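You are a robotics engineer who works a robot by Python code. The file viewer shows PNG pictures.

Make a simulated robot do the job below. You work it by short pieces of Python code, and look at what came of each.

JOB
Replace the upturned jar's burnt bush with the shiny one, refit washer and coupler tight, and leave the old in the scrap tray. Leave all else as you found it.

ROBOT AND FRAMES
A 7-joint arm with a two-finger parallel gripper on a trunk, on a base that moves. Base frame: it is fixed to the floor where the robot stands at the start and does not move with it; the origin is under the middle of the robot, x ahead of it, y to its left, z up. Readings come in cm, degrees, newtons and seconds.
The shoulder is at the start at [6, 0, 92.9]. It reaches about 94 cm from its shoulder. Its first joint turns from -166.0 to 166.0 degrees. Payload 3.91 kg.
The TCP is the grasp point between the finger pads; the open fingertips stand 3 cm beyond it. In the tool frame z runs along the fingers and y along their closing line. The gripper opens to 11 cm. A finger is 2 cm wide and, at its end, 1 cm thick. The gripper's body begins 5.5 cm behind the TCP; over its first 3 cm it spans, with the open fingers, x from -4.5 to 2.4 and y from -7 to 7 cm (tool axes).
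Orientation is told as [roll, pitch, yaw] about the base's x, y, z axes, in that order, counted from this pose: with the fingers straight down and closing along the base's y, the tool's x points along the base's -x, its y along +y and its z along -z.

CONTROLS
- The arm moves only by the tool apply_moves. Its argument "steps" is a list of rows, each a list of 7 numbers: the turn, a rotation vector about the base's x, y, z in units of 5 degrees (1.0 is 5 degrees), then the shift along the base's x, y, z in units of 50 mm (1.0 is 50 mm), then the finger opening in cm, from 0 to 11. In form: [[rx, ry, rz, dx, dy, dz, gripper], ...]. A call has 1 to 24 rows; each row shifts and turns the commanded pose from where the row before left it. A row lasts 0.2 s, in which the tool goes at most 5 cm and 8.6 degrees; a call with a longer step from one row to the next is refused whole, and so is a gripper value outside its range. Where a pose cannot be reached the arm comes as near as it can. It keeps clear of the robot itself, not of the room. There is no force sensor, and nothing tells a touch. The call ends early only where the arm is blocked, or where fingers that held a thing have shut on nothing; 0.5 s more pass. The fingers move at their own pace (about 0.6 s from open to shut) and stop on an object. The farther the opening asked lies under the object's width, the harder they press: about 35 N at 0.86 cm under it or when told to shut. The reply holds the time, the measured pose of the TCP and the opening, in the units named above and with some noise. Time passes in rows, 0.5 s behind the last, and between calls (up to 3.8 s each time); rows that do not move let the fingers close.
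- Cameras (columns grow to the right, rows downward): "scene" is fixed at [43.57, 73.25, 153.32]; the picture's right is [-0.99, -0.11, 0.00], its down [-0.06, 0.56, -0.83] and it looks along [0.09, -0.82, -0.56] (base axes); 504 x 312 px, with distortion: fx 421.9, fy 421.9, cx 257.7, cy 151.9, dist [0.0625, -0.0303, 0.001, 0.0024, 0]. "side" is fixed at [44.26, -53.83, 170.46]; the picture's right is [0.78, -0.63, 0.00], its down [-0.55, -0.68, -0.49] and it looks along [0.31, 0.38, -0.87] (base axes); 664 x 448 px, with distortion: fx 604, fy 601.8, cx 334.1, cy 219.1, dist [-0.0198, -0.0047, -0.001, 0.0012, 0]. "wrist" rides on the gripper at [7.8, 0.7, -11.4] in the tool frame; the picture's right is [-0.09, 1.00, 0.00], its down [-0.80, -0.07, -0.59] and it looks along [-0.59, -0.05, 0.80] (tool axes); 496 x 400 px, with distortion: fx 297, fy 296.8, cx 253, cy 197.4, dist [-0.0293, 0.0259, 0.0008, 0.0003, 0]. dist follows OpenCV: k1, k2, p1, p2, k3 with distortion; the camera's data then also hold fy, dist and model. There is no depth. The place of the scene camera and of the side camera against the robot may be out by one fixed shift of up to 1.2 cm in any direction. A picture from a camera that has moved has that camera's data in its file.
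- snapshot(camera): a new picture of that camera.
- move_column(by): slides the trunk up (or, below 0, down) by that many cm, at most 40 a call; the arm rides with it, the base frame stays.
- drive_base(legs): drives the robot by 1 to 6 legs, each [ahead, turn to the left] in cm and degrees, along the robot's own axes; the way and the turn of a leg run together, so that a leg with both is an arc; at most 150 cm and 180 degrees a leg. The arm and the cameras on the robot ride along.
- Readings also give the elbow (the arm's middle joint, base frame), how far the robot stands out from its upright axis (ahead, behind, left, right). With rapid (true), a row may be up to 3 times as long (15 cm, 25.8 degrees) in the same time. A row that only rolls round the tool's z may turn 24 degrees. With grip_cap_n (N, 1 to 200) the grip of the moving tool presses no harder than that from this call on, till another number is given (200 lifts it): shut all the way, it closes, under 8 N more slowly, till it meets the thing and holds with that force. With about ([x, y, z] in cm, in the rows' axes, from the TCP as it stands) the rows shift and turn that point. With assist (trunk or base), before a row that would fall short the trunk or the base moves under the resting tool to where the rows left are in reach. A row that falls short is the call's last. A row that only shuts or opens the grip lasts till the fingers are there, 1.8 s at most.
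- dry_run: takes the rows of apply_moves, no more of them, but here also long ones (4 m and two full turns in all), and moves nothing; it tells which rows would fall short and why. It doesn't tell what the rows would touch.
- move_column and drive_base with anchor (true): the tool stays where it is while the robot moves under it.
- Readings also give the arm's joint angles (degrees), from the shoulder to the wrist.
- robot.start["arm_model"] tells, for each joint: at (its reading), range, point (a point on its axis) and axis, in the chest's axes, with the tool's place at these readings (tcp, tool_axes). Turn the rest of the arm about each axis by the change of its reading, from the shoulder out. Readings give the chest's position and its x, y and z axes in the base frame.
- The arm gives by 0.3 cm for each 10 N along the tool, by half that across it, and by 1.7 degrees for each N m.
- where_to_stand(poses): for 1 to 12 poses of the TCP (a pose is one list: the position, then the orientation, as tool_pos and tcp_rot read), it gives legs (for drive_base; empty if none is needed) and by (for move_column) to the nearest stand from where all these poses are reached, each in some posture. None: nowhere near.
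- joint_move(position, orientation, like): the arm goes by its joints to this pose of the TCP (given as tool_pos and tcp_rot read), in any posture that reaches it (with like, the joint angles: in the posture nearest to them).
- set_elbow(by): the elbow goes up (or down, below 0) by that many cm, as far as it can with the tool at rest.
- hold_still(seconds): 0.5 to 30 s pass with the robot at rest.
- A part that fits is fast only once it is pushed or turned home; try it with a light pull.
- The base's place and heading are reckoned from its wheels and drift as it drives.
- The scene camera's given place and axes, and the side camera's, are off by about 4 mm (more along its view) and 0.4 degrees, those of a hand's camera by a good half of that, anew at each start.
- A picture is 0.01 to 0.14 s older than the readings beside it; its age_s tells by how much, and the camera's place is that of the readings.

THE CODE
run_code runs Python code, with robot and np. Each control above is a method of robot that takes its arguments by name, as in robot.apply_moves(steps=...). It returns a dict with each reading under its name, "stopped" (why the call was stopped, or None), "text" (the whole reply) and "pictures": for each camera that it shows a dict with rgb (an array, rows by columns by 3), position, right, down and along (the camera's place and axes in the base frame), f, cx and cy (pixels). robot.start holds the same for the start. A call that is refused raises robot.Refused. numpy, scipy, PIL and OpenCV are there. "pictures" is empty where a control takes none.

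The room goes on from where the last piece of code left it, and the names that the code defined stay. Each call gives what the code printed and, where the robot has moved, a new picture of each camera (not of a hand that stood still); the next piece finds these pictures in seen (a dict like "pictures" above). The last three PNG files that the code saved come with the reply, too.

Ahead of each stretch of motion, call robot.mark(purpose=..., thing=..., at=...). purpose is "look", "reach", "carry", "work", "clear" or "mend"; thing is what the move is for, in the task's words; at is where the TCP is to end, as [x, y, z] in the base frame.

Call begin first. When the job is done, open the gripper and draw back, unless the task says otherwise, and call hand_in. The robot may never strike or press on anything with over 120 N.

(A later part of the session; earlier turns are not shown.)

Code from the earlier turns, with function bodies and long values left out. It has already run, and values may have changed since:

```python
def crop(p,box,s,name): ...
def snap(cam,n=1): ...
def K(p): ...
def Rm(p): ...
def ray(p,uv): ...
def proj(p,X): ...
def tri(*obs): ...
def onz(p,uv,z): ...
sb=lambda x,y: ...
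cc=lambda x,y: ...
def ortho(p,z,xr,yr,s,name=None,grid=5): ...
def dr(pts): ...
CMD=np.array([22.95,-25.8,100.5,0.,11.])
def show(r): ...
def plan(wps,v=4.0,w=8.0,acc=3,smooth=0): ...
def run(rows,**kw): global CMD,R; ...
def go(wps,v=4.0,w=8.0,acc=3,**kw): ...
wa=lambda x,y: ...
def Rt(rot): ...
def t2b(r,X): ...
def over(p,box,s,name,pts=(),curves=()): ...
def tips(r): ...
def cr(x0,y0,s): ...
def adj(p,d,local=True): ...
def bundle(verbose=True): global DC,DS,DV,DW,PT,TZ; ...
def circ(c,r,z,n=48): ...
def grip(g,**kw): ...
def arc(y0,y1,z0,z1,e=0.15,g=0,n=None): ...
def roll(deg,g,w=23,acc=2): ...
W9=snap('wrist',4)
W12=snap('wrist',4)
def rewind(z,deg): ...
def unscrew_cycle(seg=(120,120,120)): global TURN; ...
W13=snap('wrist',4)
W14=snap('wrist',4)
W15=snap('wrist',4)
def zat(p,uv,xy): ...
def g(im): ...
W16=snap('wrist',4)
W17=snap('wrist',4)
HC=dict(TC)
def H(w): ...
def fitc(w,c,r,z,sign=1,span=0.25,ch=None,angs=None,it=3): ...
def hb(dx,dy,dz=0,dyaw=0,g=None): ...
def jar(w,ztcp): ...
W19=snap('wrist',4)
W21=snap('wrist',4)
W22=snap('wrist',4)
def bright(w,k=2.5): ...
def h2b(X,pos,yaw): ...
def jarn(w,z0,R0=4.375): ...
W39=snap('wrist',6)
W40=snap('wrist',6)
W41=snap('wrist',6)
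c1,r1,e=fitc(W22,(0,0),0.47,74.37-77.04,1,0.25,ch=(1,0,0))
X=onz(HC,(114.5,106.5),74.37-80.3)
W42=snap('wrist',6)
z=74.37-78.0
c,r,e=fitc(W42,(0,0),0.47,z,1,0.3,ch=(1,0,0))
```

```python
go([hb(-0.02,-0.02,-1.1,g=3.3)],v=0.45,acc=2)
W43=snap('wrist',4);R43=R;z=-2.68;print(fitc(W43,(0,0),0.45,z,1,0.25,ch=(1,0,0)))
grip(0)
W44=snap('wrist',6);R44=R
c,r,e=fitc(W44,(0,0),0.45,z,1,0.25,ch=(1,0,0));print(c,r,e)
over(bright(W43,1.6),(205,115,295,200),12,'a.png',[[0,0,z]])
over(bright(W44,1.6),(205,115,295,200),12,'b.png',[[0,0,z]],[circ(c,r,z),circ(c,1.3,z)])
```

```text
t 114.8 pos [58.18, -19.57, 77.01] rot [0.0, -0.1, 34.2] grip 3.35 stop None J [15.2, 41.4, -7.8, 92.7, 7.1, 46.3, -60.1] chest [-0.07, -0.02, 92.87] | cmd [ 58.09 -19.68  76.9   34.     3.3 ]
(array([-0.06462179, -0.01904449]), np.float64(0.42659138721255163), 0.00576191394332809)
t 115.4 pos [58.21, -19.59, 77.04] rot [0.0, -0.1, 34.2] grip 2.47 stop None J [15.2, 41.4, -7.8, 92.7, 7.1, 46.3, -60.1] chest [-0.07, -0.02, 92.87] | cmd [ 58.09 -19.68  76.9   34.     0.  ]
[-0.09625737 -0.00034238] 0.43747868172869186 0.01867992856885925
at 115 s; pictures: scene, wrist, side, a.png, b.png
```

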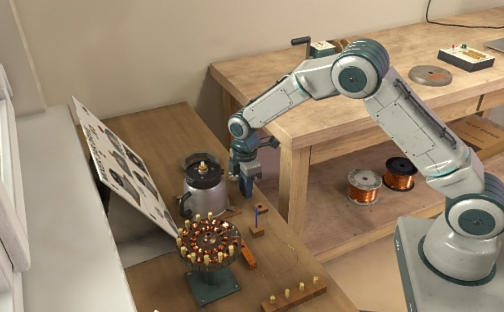

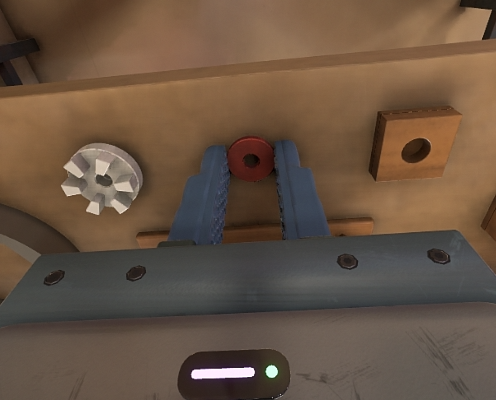

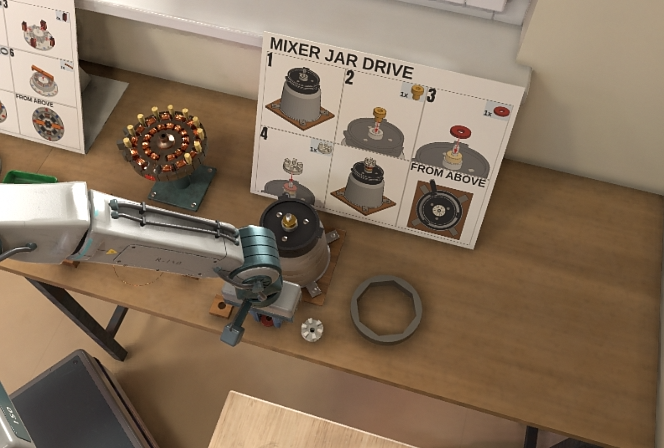

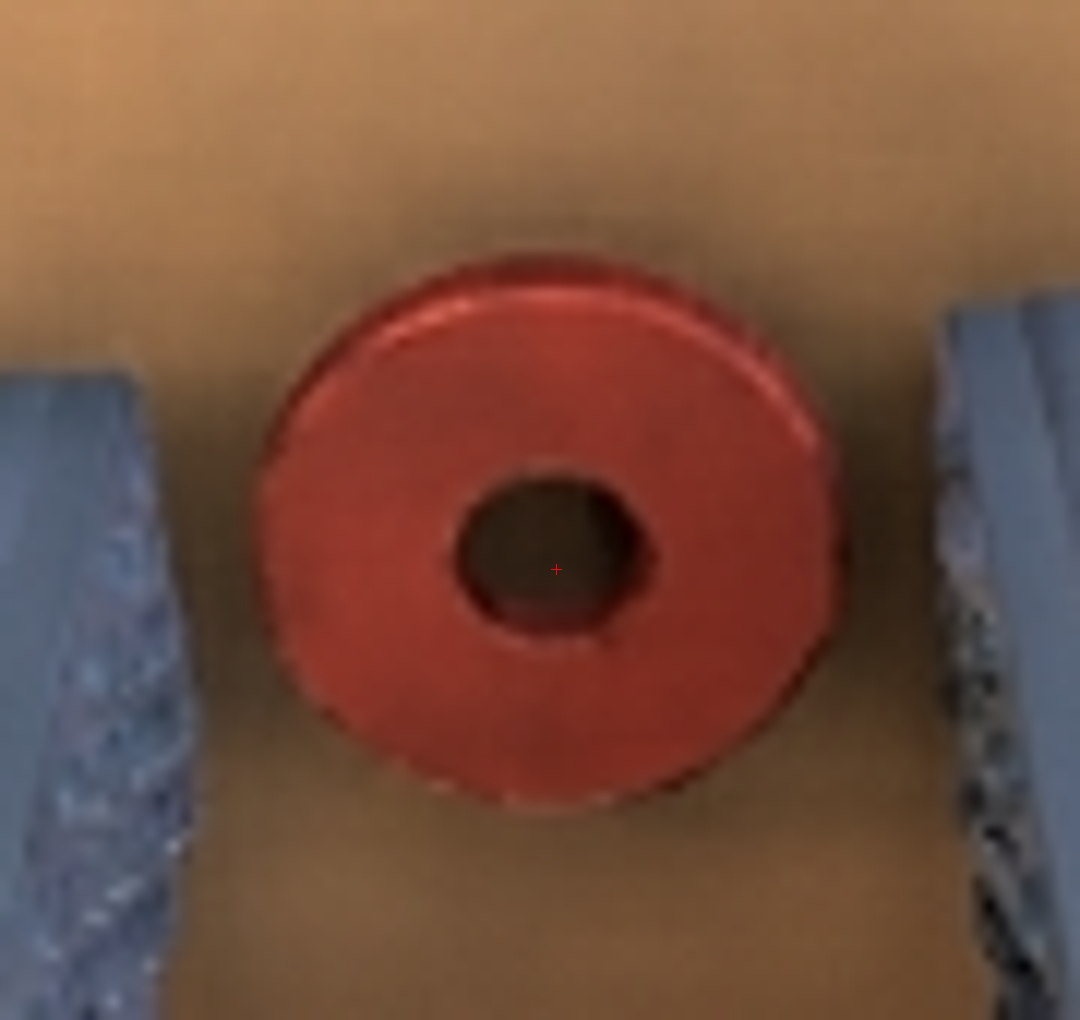

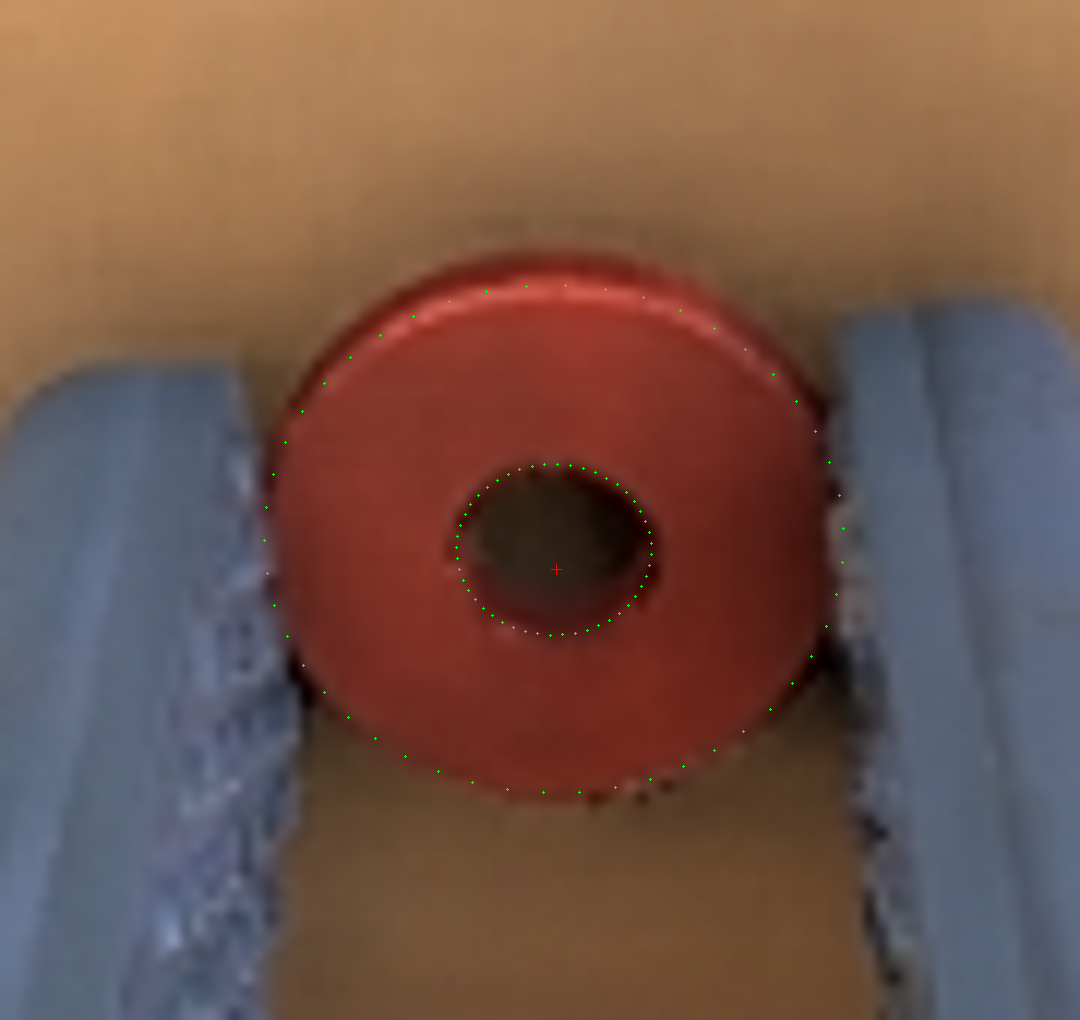

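```python
robot.mark(purpose='carry',thing='washer',at=[68.43,-13.02,90.55])
go([hb(0,0,1.5),[58.1,-19.65,90,34,0],[61.5,-17.4,94.5,37,0],[68.43,-13.02,94.8,40,0],[68.43,-13.02,92.55,40,0]],v=[0.9,3.5,3.5,3,0.9])
W45=snap('wrist',6);R45=R;c,z=jarn(W45,CMD[2])
cw,r,e=fitc(W45,(-.08,0),1.32,-2.68,-1,0.2,ch=(1,-.5,-.5),angs=np.r_[-60:61:3]);print(cw,r,e)
over(bright(W45,1.3),(205,100,295,190),12,'a.png',[[*c,89.15-z]],[circ(c,1.3,86.8-z),circ((-.085,0),1.32,-2.68),circ((-.085,0),.43,-2.68)])
crop(snap('side',4),(255,175,330,250),14,'c.png')
```

```text
t 118.7 pos [68.64, -12.86, 92.55] rot [0.1, 0.0, 40.0] grip 2.47 stop None J [8.1, 44.0, -7.1, 59.9, 5.1, 76.5, -54.5] chest [-0.0, 0.04, 93.0] | cmd [ 68.43 -13.02  92.55  40.     0.  ]
jar in hand [-0.307  0.026] true z 92.68 err 0.009
[-0.08654044 -0.0008197 ] 1.3384963610057148 0.0045943391391516375
at 119 s; pictures: scene, wrist, side, a.png, c.png
```

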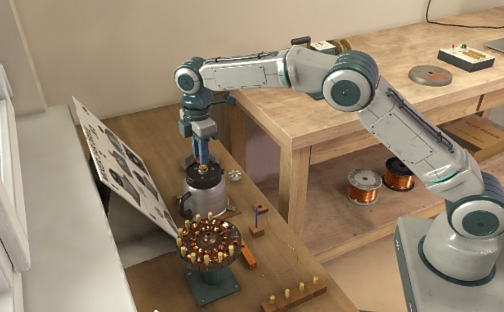

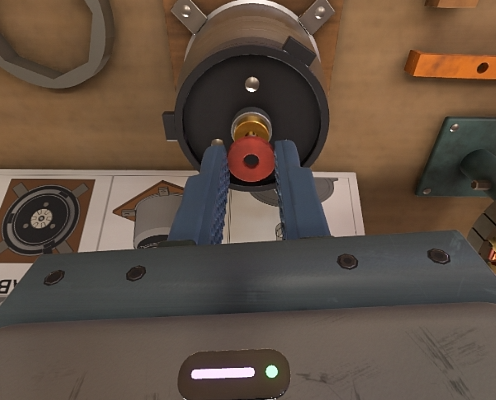

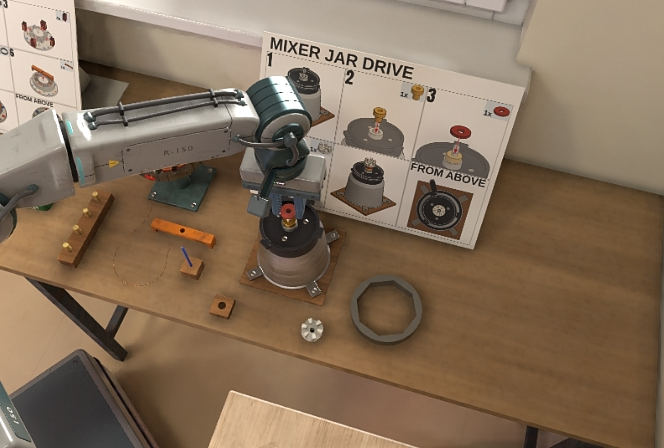

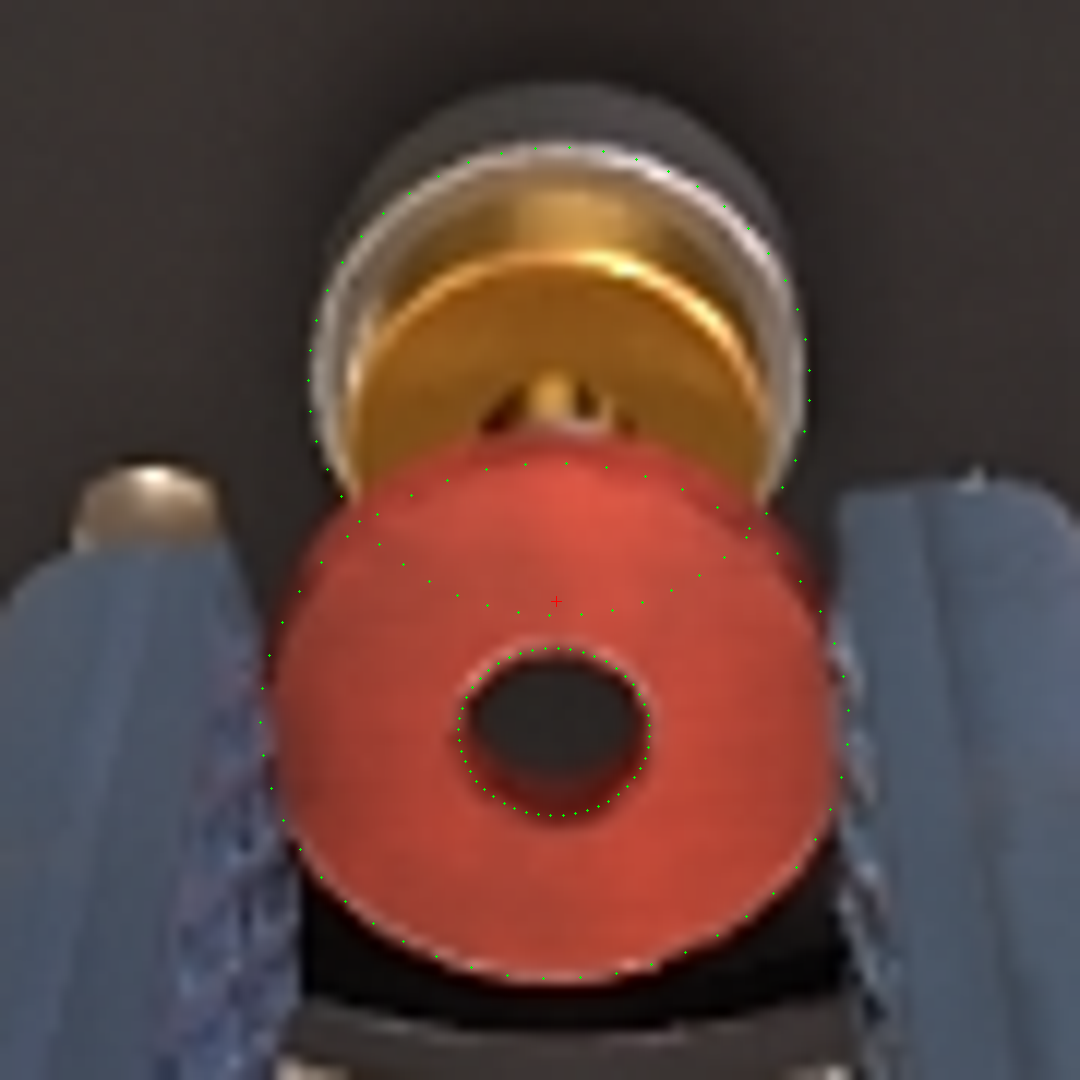

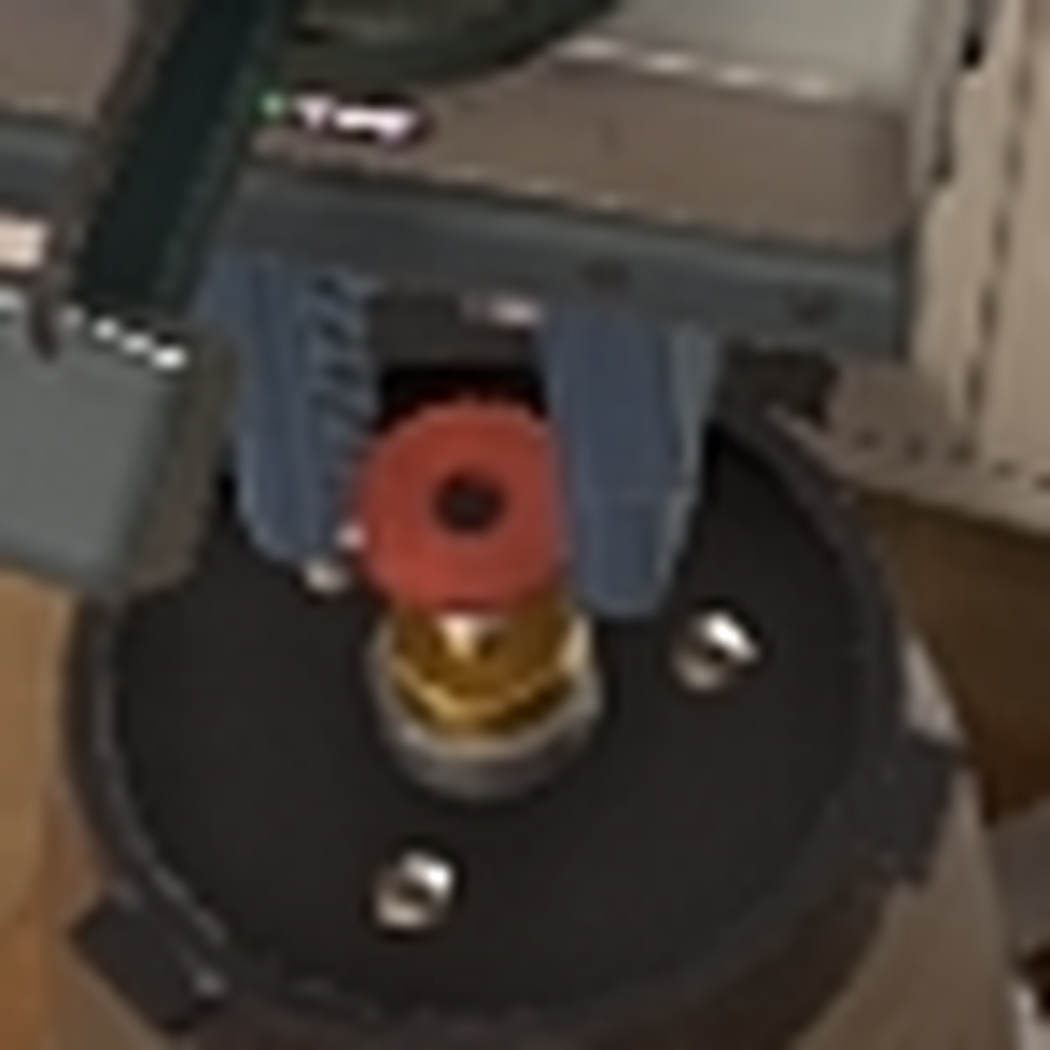

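```python
go([hb(-0.11,0.01,-0.25)],v=0.3,acc=1)
W46=snap('wrist',6);c,z=jarn(W46,CMD[2])
if np.linalg.norm(c-[-0.085,-0.005])<0.07:
    go([hb((c[0]+0.085)*.5,c[1]*.5,-0.65)],v=0.25,acc=1)
    W46=snap('wrist',6);c,z=jarn(W46,CMD[2])
over(bright(W46,1.3),(205,100,295,190),12,'a.png',[[*c,89.15-z]],[circ(c,1.3,86.8-z),circ((-.085,0),1.32,-2.68),circ((-.085,0),.43,-2.68)])
```

```text
t 119.3 pos [68.45, -12.98, 92.26] rot [0.1, -0.1, 40.0] grip 2.47 stop None J [8.2, 43.8, -7.1, 60.7, 5.1, 75.9, -54.7] chest [-0.0, 0.03, 93.0] | cmd [ 68.34 -13.08  92.3   40.     0.  ]
jar in hand [-0.067 -0.015] true z 92.27 err 0.007
t 120.3 pos [68.47, -12.98, 91.79] rot [0.1, -0.1, 40.0] grip 2.47 stop None J [8.2, 44.0, -7.1, 61.4, 5.1, 75.0, -54.7] chest [-0.01, 0.04, 93.0] | cmd [ 68.35 -13.08  91.65  40.     0.  ]
jar in hand [-0.054 -0.017] true z 91.63 err 0.012
at 120 s; pictures: scene, wrist, side, a.png
```

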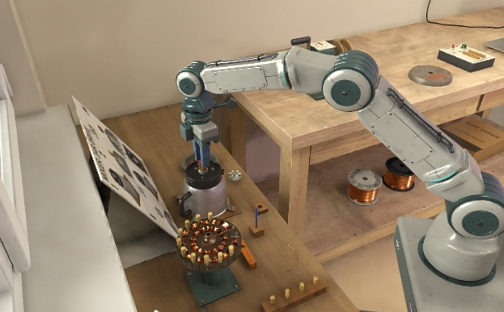

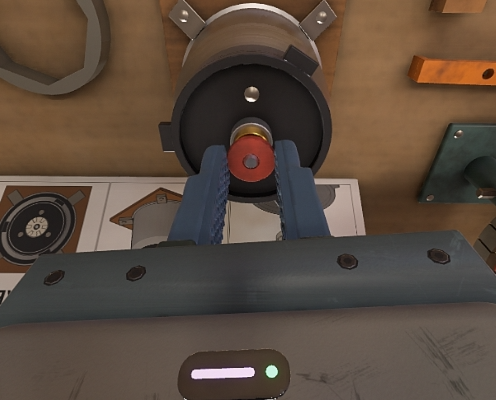

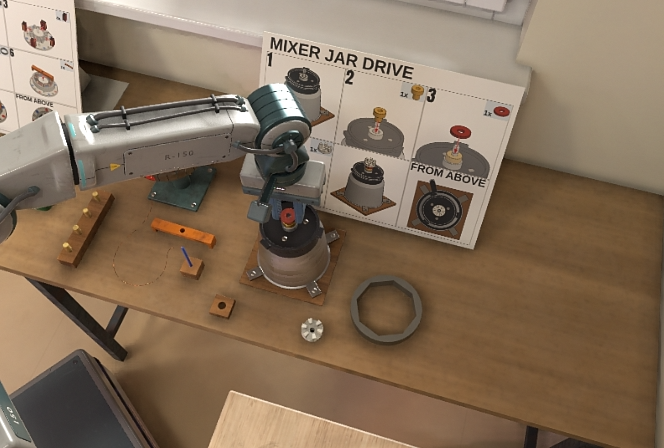

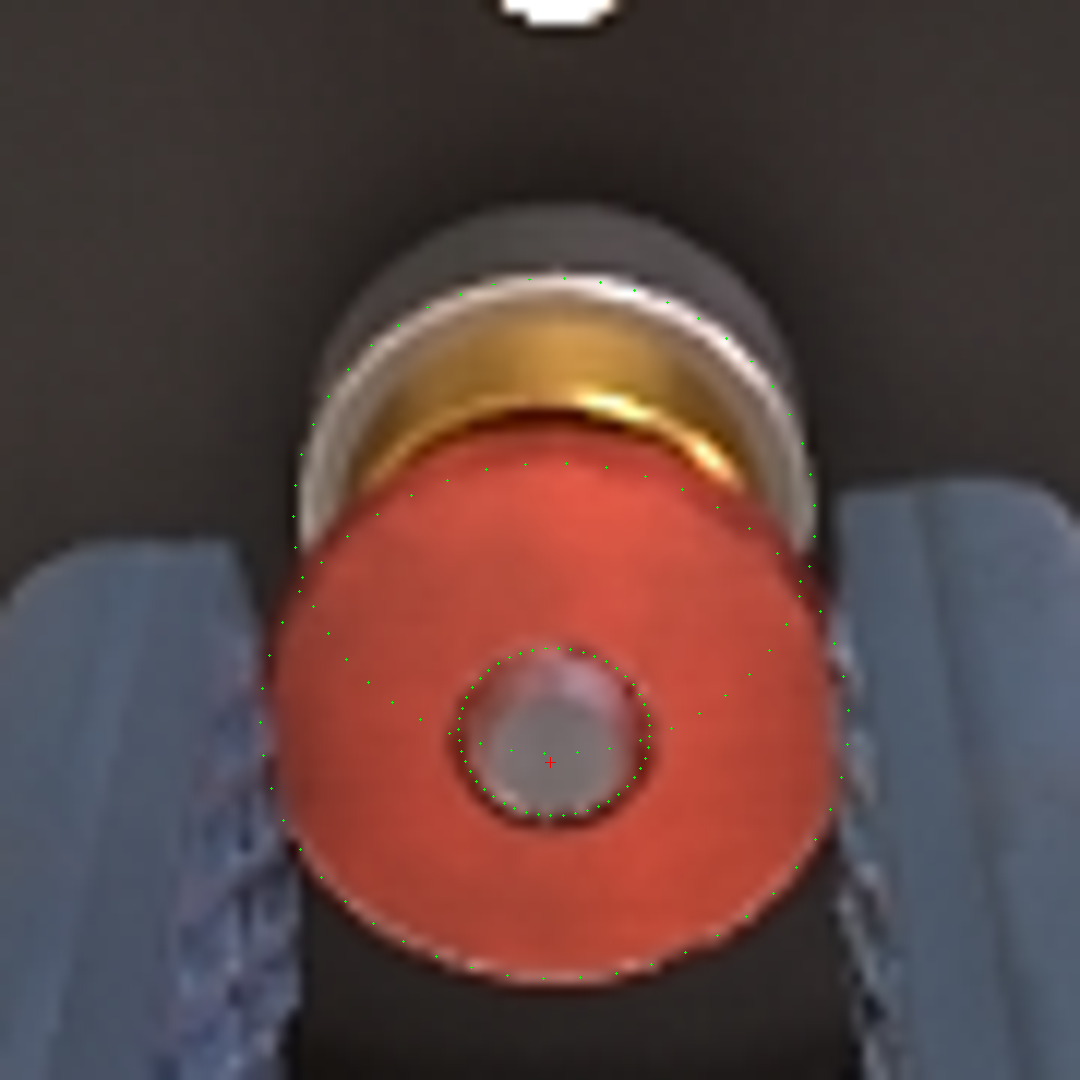

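```python
go([hb(0.02,0,-1.28)],v=0.4,acc=2)
W47=snap('wrist',4);c,z=jarn(W47,90.55)
robot.mark(purpose='clear',thing='washer',at=[68.37,-13.07,93.5])
grip(3.8)
W48=snap('wrist',4);c,z=jarn(W48,90.45)
over(H(W48),(205,115,295,200),12,'a.png',[[*c,89.15-z]],[circ(c,1.32,87.88-z)])
c,z=jarn(W19,90.25);over(H(W19),(205,115,295,200),12,'b.png',[[*c,89.15-z]],[circ(c,1.32,87.88-z)])
robot.mark(purpose='reach',thing='coupler',at=[62.33,-26,77.48])
go([hb(0,0,3.2,g=4),[64.2,-22.3,93.5,36,4.6],[62.33,-26,89,34,5],[62.33,-26,81.5,34,5],[62.33,-26,79.4,34,5]],v=[1.5,3.5,3.5,3.2,1.3])
W49=snap('wrist',6);R49=R
for w,z in((W16,-2.27),(W17,-2.27),(W15,-2.27),(W49,-2.27-(79.4-77.48))): print(fitc(w,(0,0),0.42,z,1,0.3))
jarn(W15,92.4,4.405)
crop(W49,(190,90,320,210),8,'c.png')
```

```text
t 121.4 pos [68.38, -13.08, 90.7] rot [0.0, -0.1, 40.0] grip 2.47 stop None J [8.2, 44.3, -7.0, 62.5, 5.1, 73.4, -54.7] chest [-0.04, 0.04, 93.01] | cmd [ 68.37 -13.07  90.37  40.     0.  ]
jar in hand [-0.061 -0.007] true z 90.61 err 0.009
t 122.1 pos [68.35, -13.1, 90.29] rot [-0.1, 0.0, 40.0] grip 3.75 stop None J [8.2, 44.4, -7.0, 62.9, 5.1, 73.0, -54.7] chest [-0.01, 0.04, 92.99] | cmd [ 68.37 -13.07  90.37  40.     3.8 ]
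jar in hand [-0.071 -0.02 ] true z 90.25 err 0.011
jar in hand [-0.01  -0.015] true z 90.18 err 0.009
t 124.9 pos [62.26, -25.97, 79.32] rot [0.2, -0.1, 34.1] grip 5.04 stop None J [19.4, 47.9, -9.1, 75.5, 8.3, 57.2, -64.3] chest [-0.0, 0.02, 93.04] | cmd [ 62.33 -26.    79.4   34.     5.  ]
(array([ 0.06429685, -0.01731432]), np.float64(0.42541470278121285), 0.006608493081329658)
(array([0.0775331 , 0.02165572]), np.float64(0.4191140365900495), 0.006832886964398932)
(array([ 0.05377413, -0.01265793]), np.float64(0.42477636849414496), 0.0062519918270604324)
(array([-0.03952511, -0.14179809]), np.float64(0.41948169829440446), 0.007326808365121562)
jar in hand [-0.    -0.019] true z 92.46 err 0.014
at 125 s; pictures: scene, wrist, side, a.png, b.png, c.png
```

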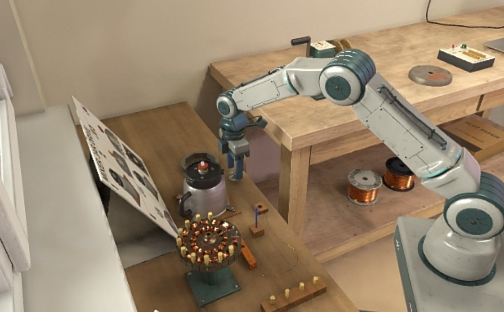

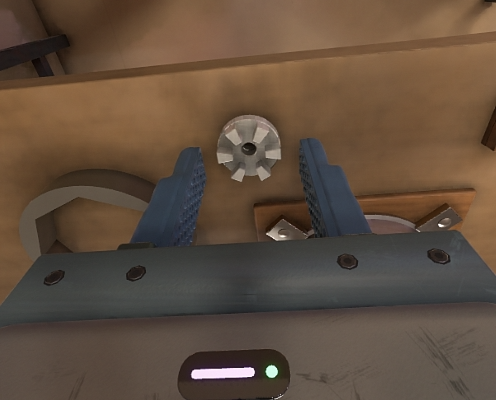

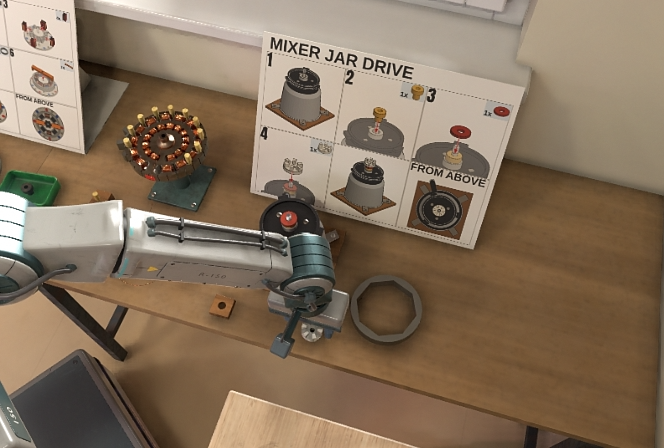

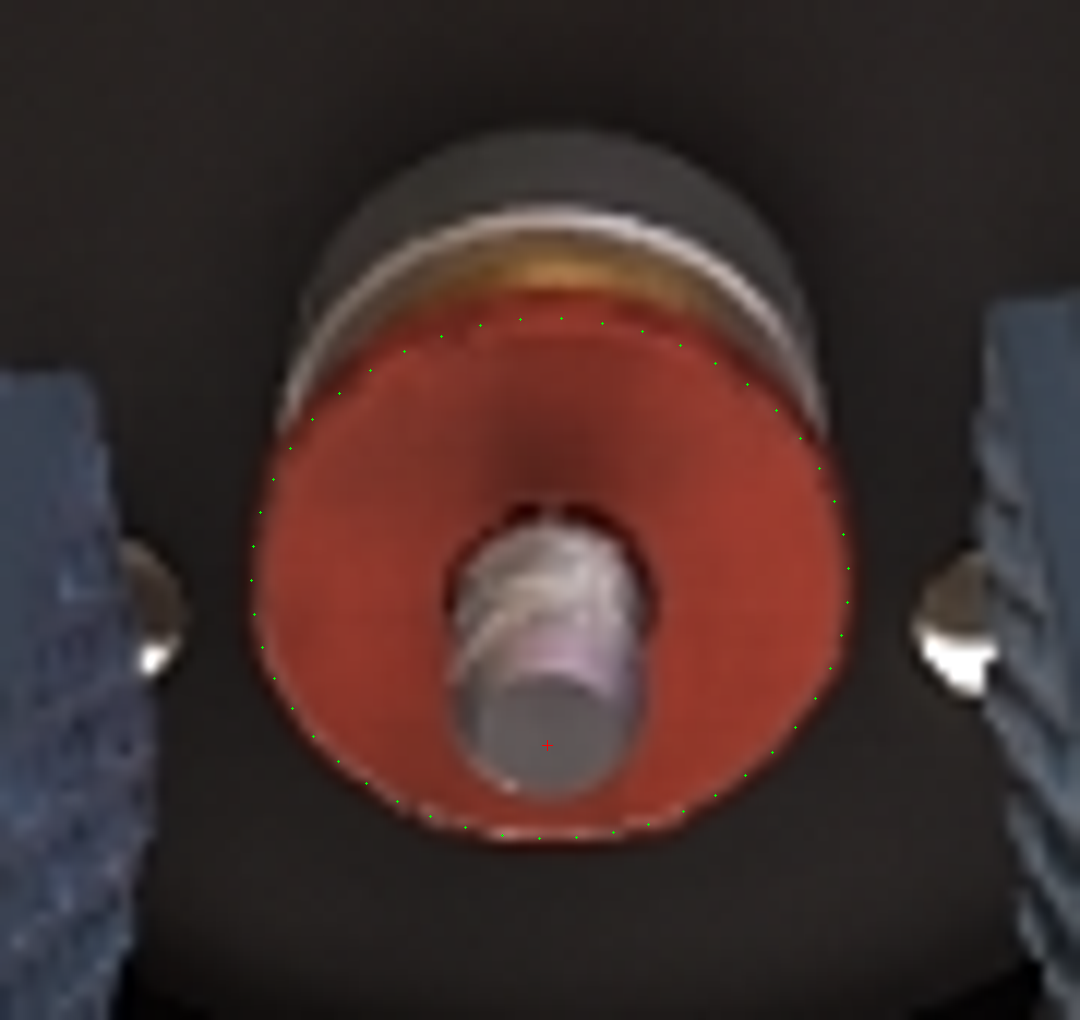

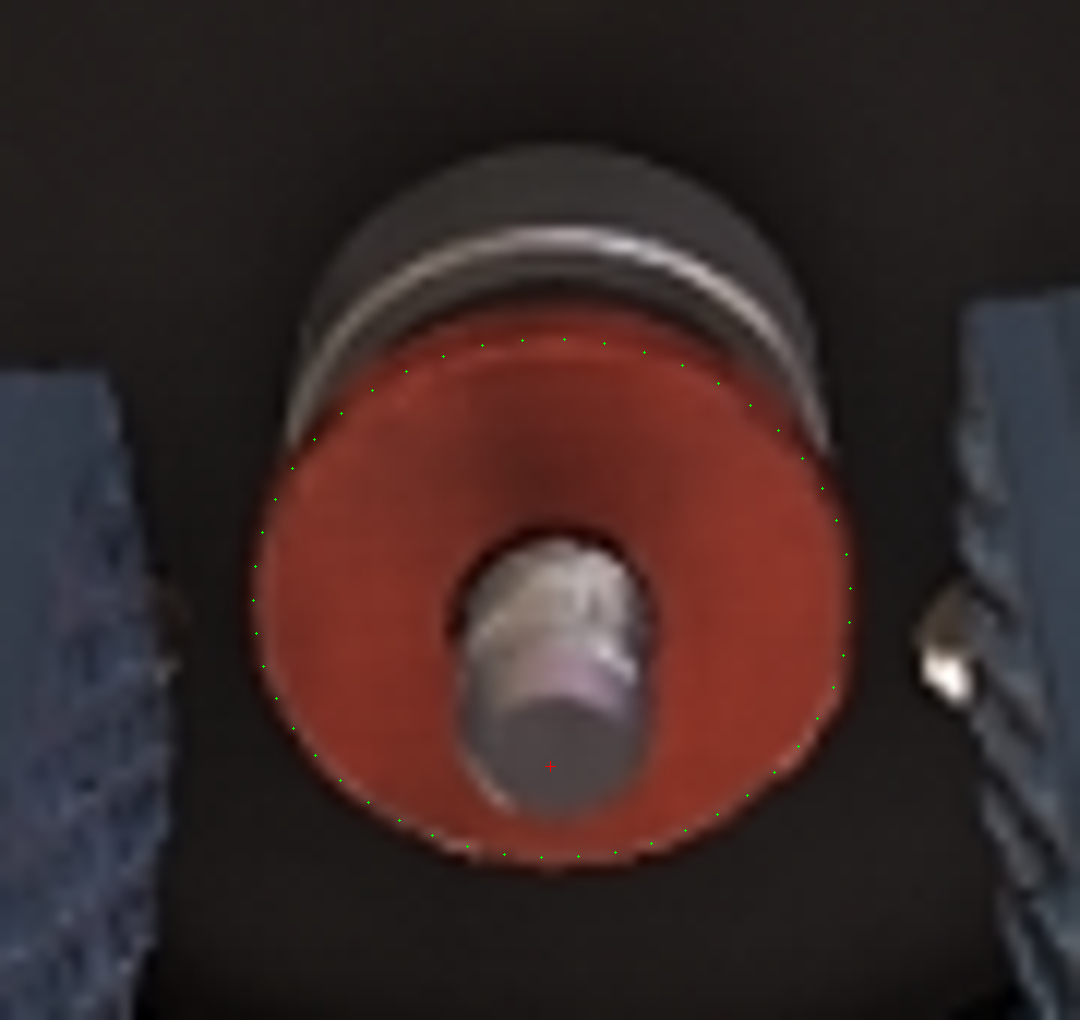

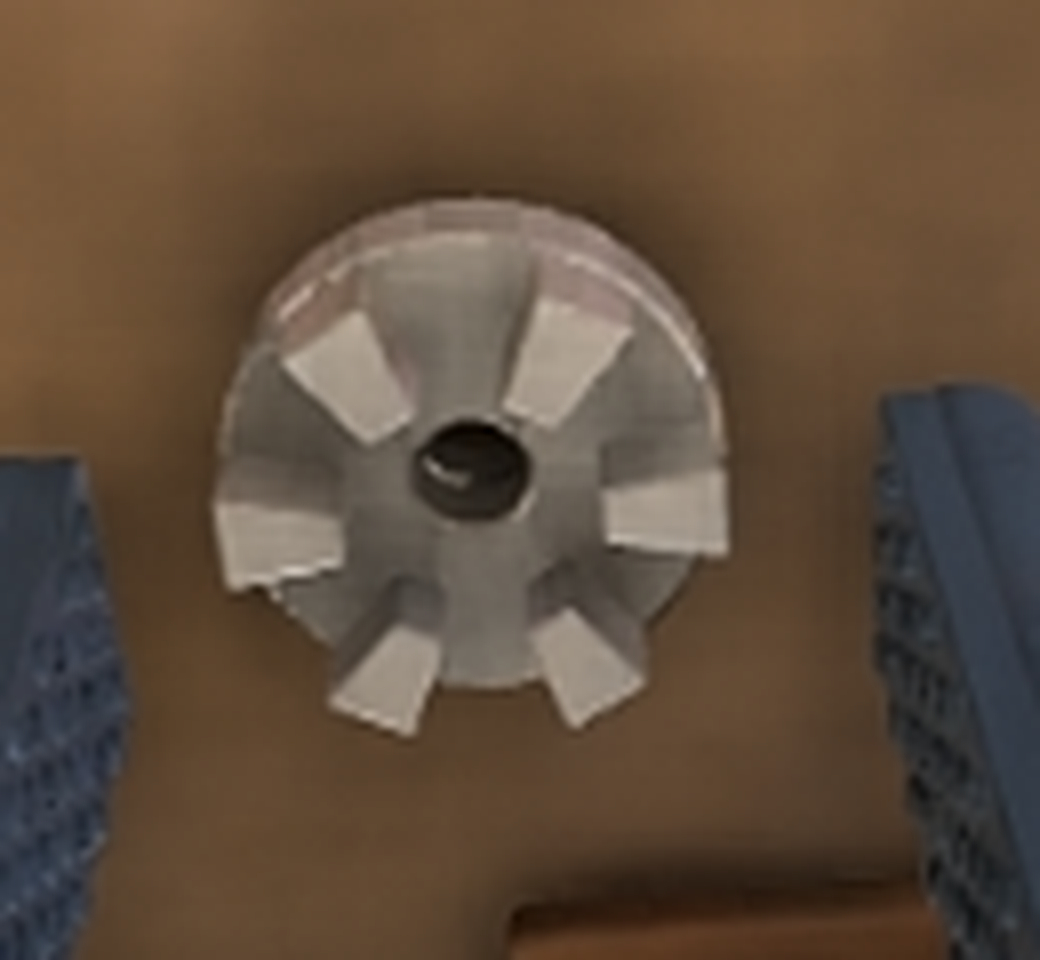

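```python
go([hb(-0.03,-0.06,-1.92,g=4.6)],v=0.9,acc=2)
W50=snap('wrist',4);print(fitc(W50,(0,0),0.42,-2.27,1,0.3))
grip(0)
W51=snap('wrist',6);R51=R;print(fitc(W51,(0,0),0.42,-2.27,1,0.3))
crop(W51,(190,100,320,220),8,'a.png')
if 3.35<R['grip_width']<3.6:
    robot.mark(purpose='carry',thing='coupler',at=[68.36,-13.1,92.0])
    rows=plan([hb(0,0,1.5),[62.33,-26,85,34,0],[62.8,-25,93,75,0],[65.5,-19.5,95.8,115,0],[68.36,-13.1,95.5,150,0],[68.36,-13.1,94.3,160,0],[68.36,-13.1,93.15,160,0]],v=[1,3,3,3,2.5,1,0.7],w=8.4)
    t=robot.dry_run(steps=rows[:24])['text'];print(t,len(rows))
    run(rows)
    W52=snap('wrist',6);R52=R
    for w,z in((W9,91.56),(W12,91.68),(W13,91.82),(W14,91.92)): jarn(w,z,4.415);print('   bore',fitc(w,(0,0),0.42,-2.27,1,0.3,angs=np.r_[-110:111:3]))
    c,z=jarn(W52,CMD[2],4.415);print('   bore',fitc(W52,(0,0),0.42,-2.27,1,0.3,angs=np.r_[-110:111:3]))
    crop(W52,(190,100,320,220),8,'b.png')
    crop(snap('scene',4),(178,135,230,195),18,'c.png')
```

```text
t 126.1 pos [62.31, -26.07, 77.3] rot [0.1, -0.2, 34.2] grip 4.73 stop None J [19.6, 49.4, -8.8, 76.0, 8.4, 55.2, -64.4] chest [-0.0, 0.03, 93.04] | cmd [ 62.34 -26.07  77.48  34.     4.6 ]
(array([ 0.11184613, -0.07174837]), np.float64(0.42077297872611524), 0.008144635521157573)
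t 126.9 pos [62.32, -26.06, 77.27] rot [0.1, -0.2, 34.2] grip 3.47 stop None J [19.6, 49.5, -8.8, 76.0, 8.4, 55.2, -64.4] chest [-0.0, 0.03, 93.04] | cmd [ 62.34 -26.07  77.48  34.     0.  ]
(array([ 0.12246977, -0.02327871]), np.float64(0.4252723006658586), 0.005104739947795728)
every row is in reach 23
t 131.8 pos [68.35, -12.96, 93.21] rot [0.1, 0.0, 159.9] grip 3.47 stop None J [21.0, 44.2, 18.5, 60.3, -13.3, 77.4, -164.5] chest [-0.0, 0.04, 93.04] | cmd [ 68.36 -13.1   93.15 160.     0.  ]
jar in hand [0.063 0.028] true z 91.54 err 0.009
   bore (array([ 0.0993518, -0.0157928]), np.float64(0.4276245175793993), 0.005201808488418197)
jar in hand [0.06 0.02] true z 91.65 err 0.012
   bore (array([ 0.09820153, -0.01360329]), np.float64(0.43071868373258043), 0.005958729151718828)
jar in hand [0.119 0.024] true z 91.83 err 0.01
   bore (array([ 0.12734694, -0.01276678]), np.float64(0.42276148945613057), 0.003642754816984506)
jar in hand [-0.015  0.016] true z 91.94 err 0.015
   bore (array([ 0.0169426 , -0.01193288]), np.float64(0.4265285793315334), 0.004449807516569815)
jar in hand [-0.06   0.092] true z 93.2 err 0.014
   bore (array([ 0.11050649, -0.02300461]), np.float64(0.4322963651983624), 0.004209041056073171)
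at 132 s; pictures: scene, wrist, side, a.png, b.png, c.png
```

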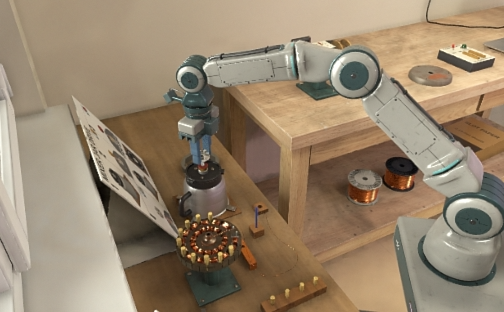

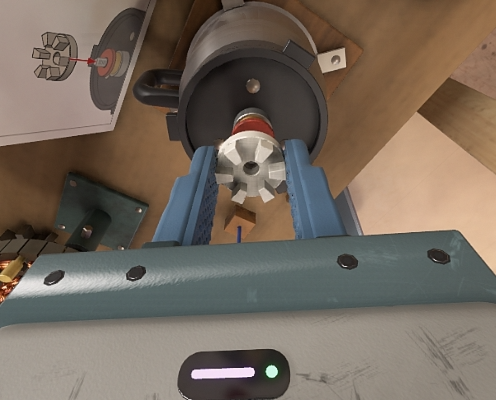

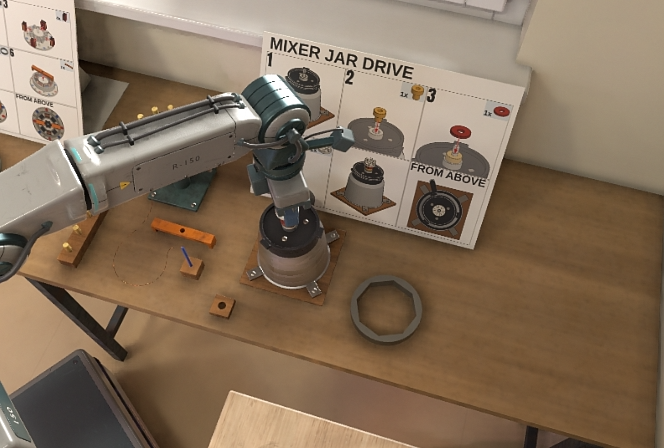

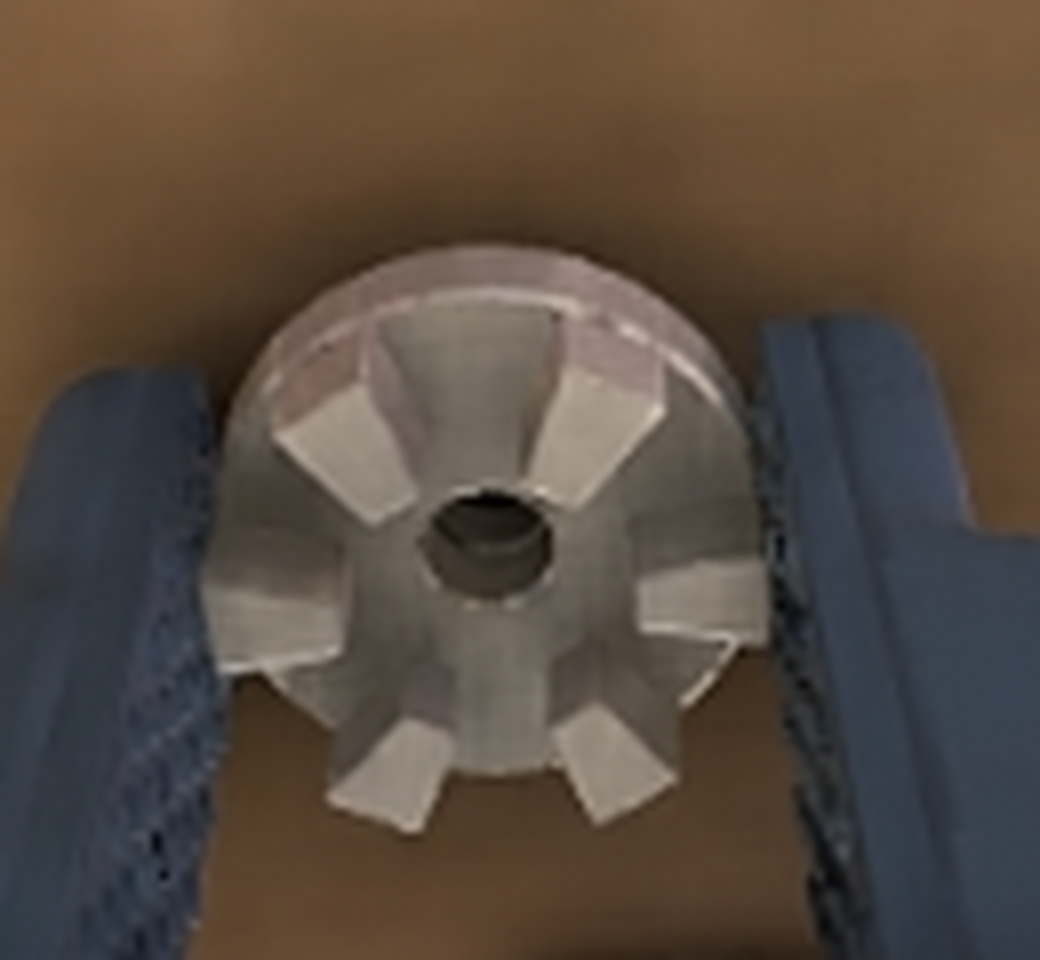

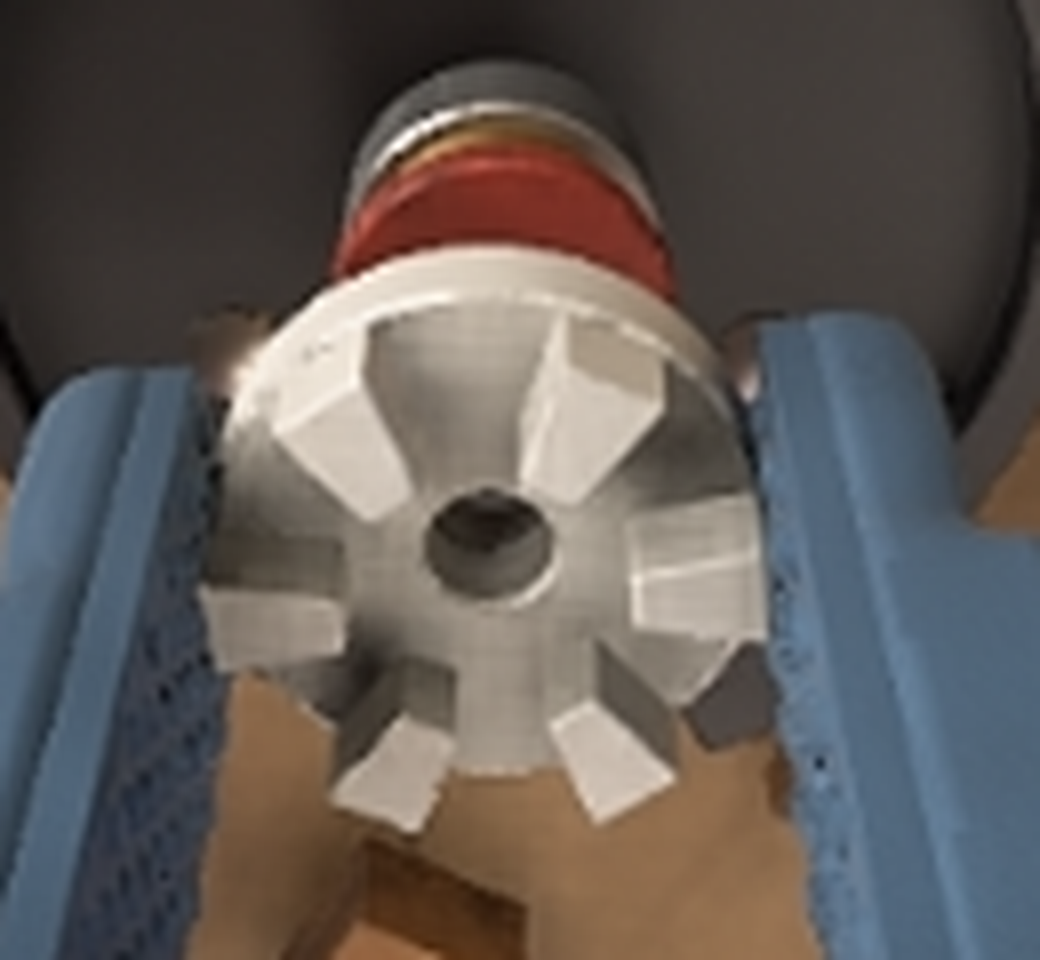

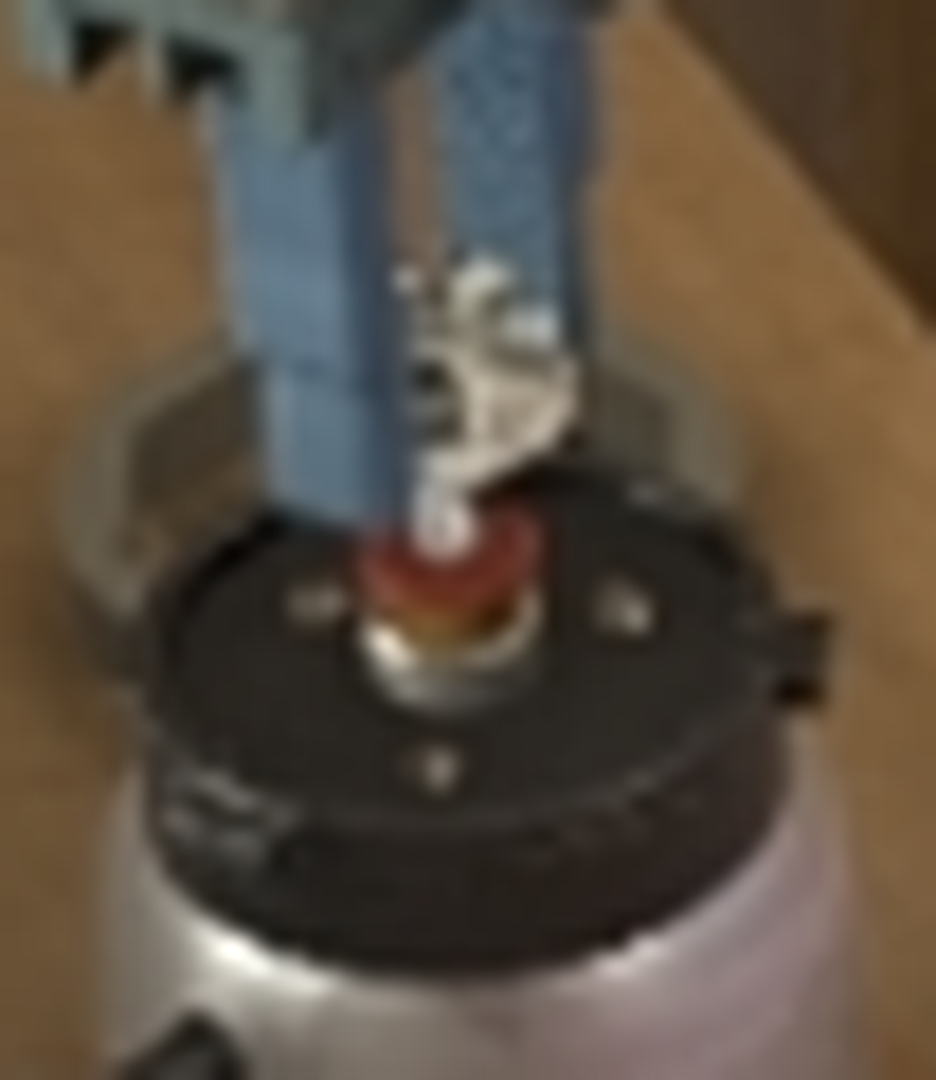

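```python
go([hb(-0.04,0.06,-0.5)],v=0.3,acc=1)
W53=snap('wrist',6);c,z=jarn(W53,CMD[2],4.415);d=c-[0.005,0.012]
if np.linalg.norm(d)<0.08:
    go([hb(d[0]*.5,d[1]*.5,-0.3),hb(d[0]*.5,d[1]*.5,91.55-CMD[2])],v=0.25,acc=2)
    W53=snap('wrist',6);c,z=jarn(W53,91.8,4.415)
print('   bore',fitc(W53,(0,0),0.42,-2.27,1,0.3,angs=np.r_[-110:111:3]))
crop(W53,(190,100,320,220),8,'b.png')
```

```text
t 132.6 pos [68.37, -13.17, 92.62] rot [0.1, 0.0, 159.8] grip 3.47 stop None J [21.1, 44.4, 18.4, 60.7, -13.3, 76.8, -164.4] chest [-0.0, 0.03, 93.04] | cmd [ 68.38 -13.17  92.65 160.     0.  ]
jar in hand [-0.008 -0.013] true z 92.7 err 0.011
t 133.9 pos [68.45, -13.09, 91.83] rot [0.1, 0.1, 159.7] grip 3.47 stop None J [21.3, 44.8, 18.5, 61.3, -13.3, 75.7, -164.4] chest [-0.04, 0.06, 93.05] | cmd [ 68.39 -13.16  91.55 160.     0.  ]
jar in hand [0.042 0.028] true z 91.87 err 0.013
   bore (array([ 0.09740908, -0.0162856 ]), np.float64(0.4306382828183439), 0.005738877563638833)
at 134 s; pictures: scene, wrist, side, b.png
```

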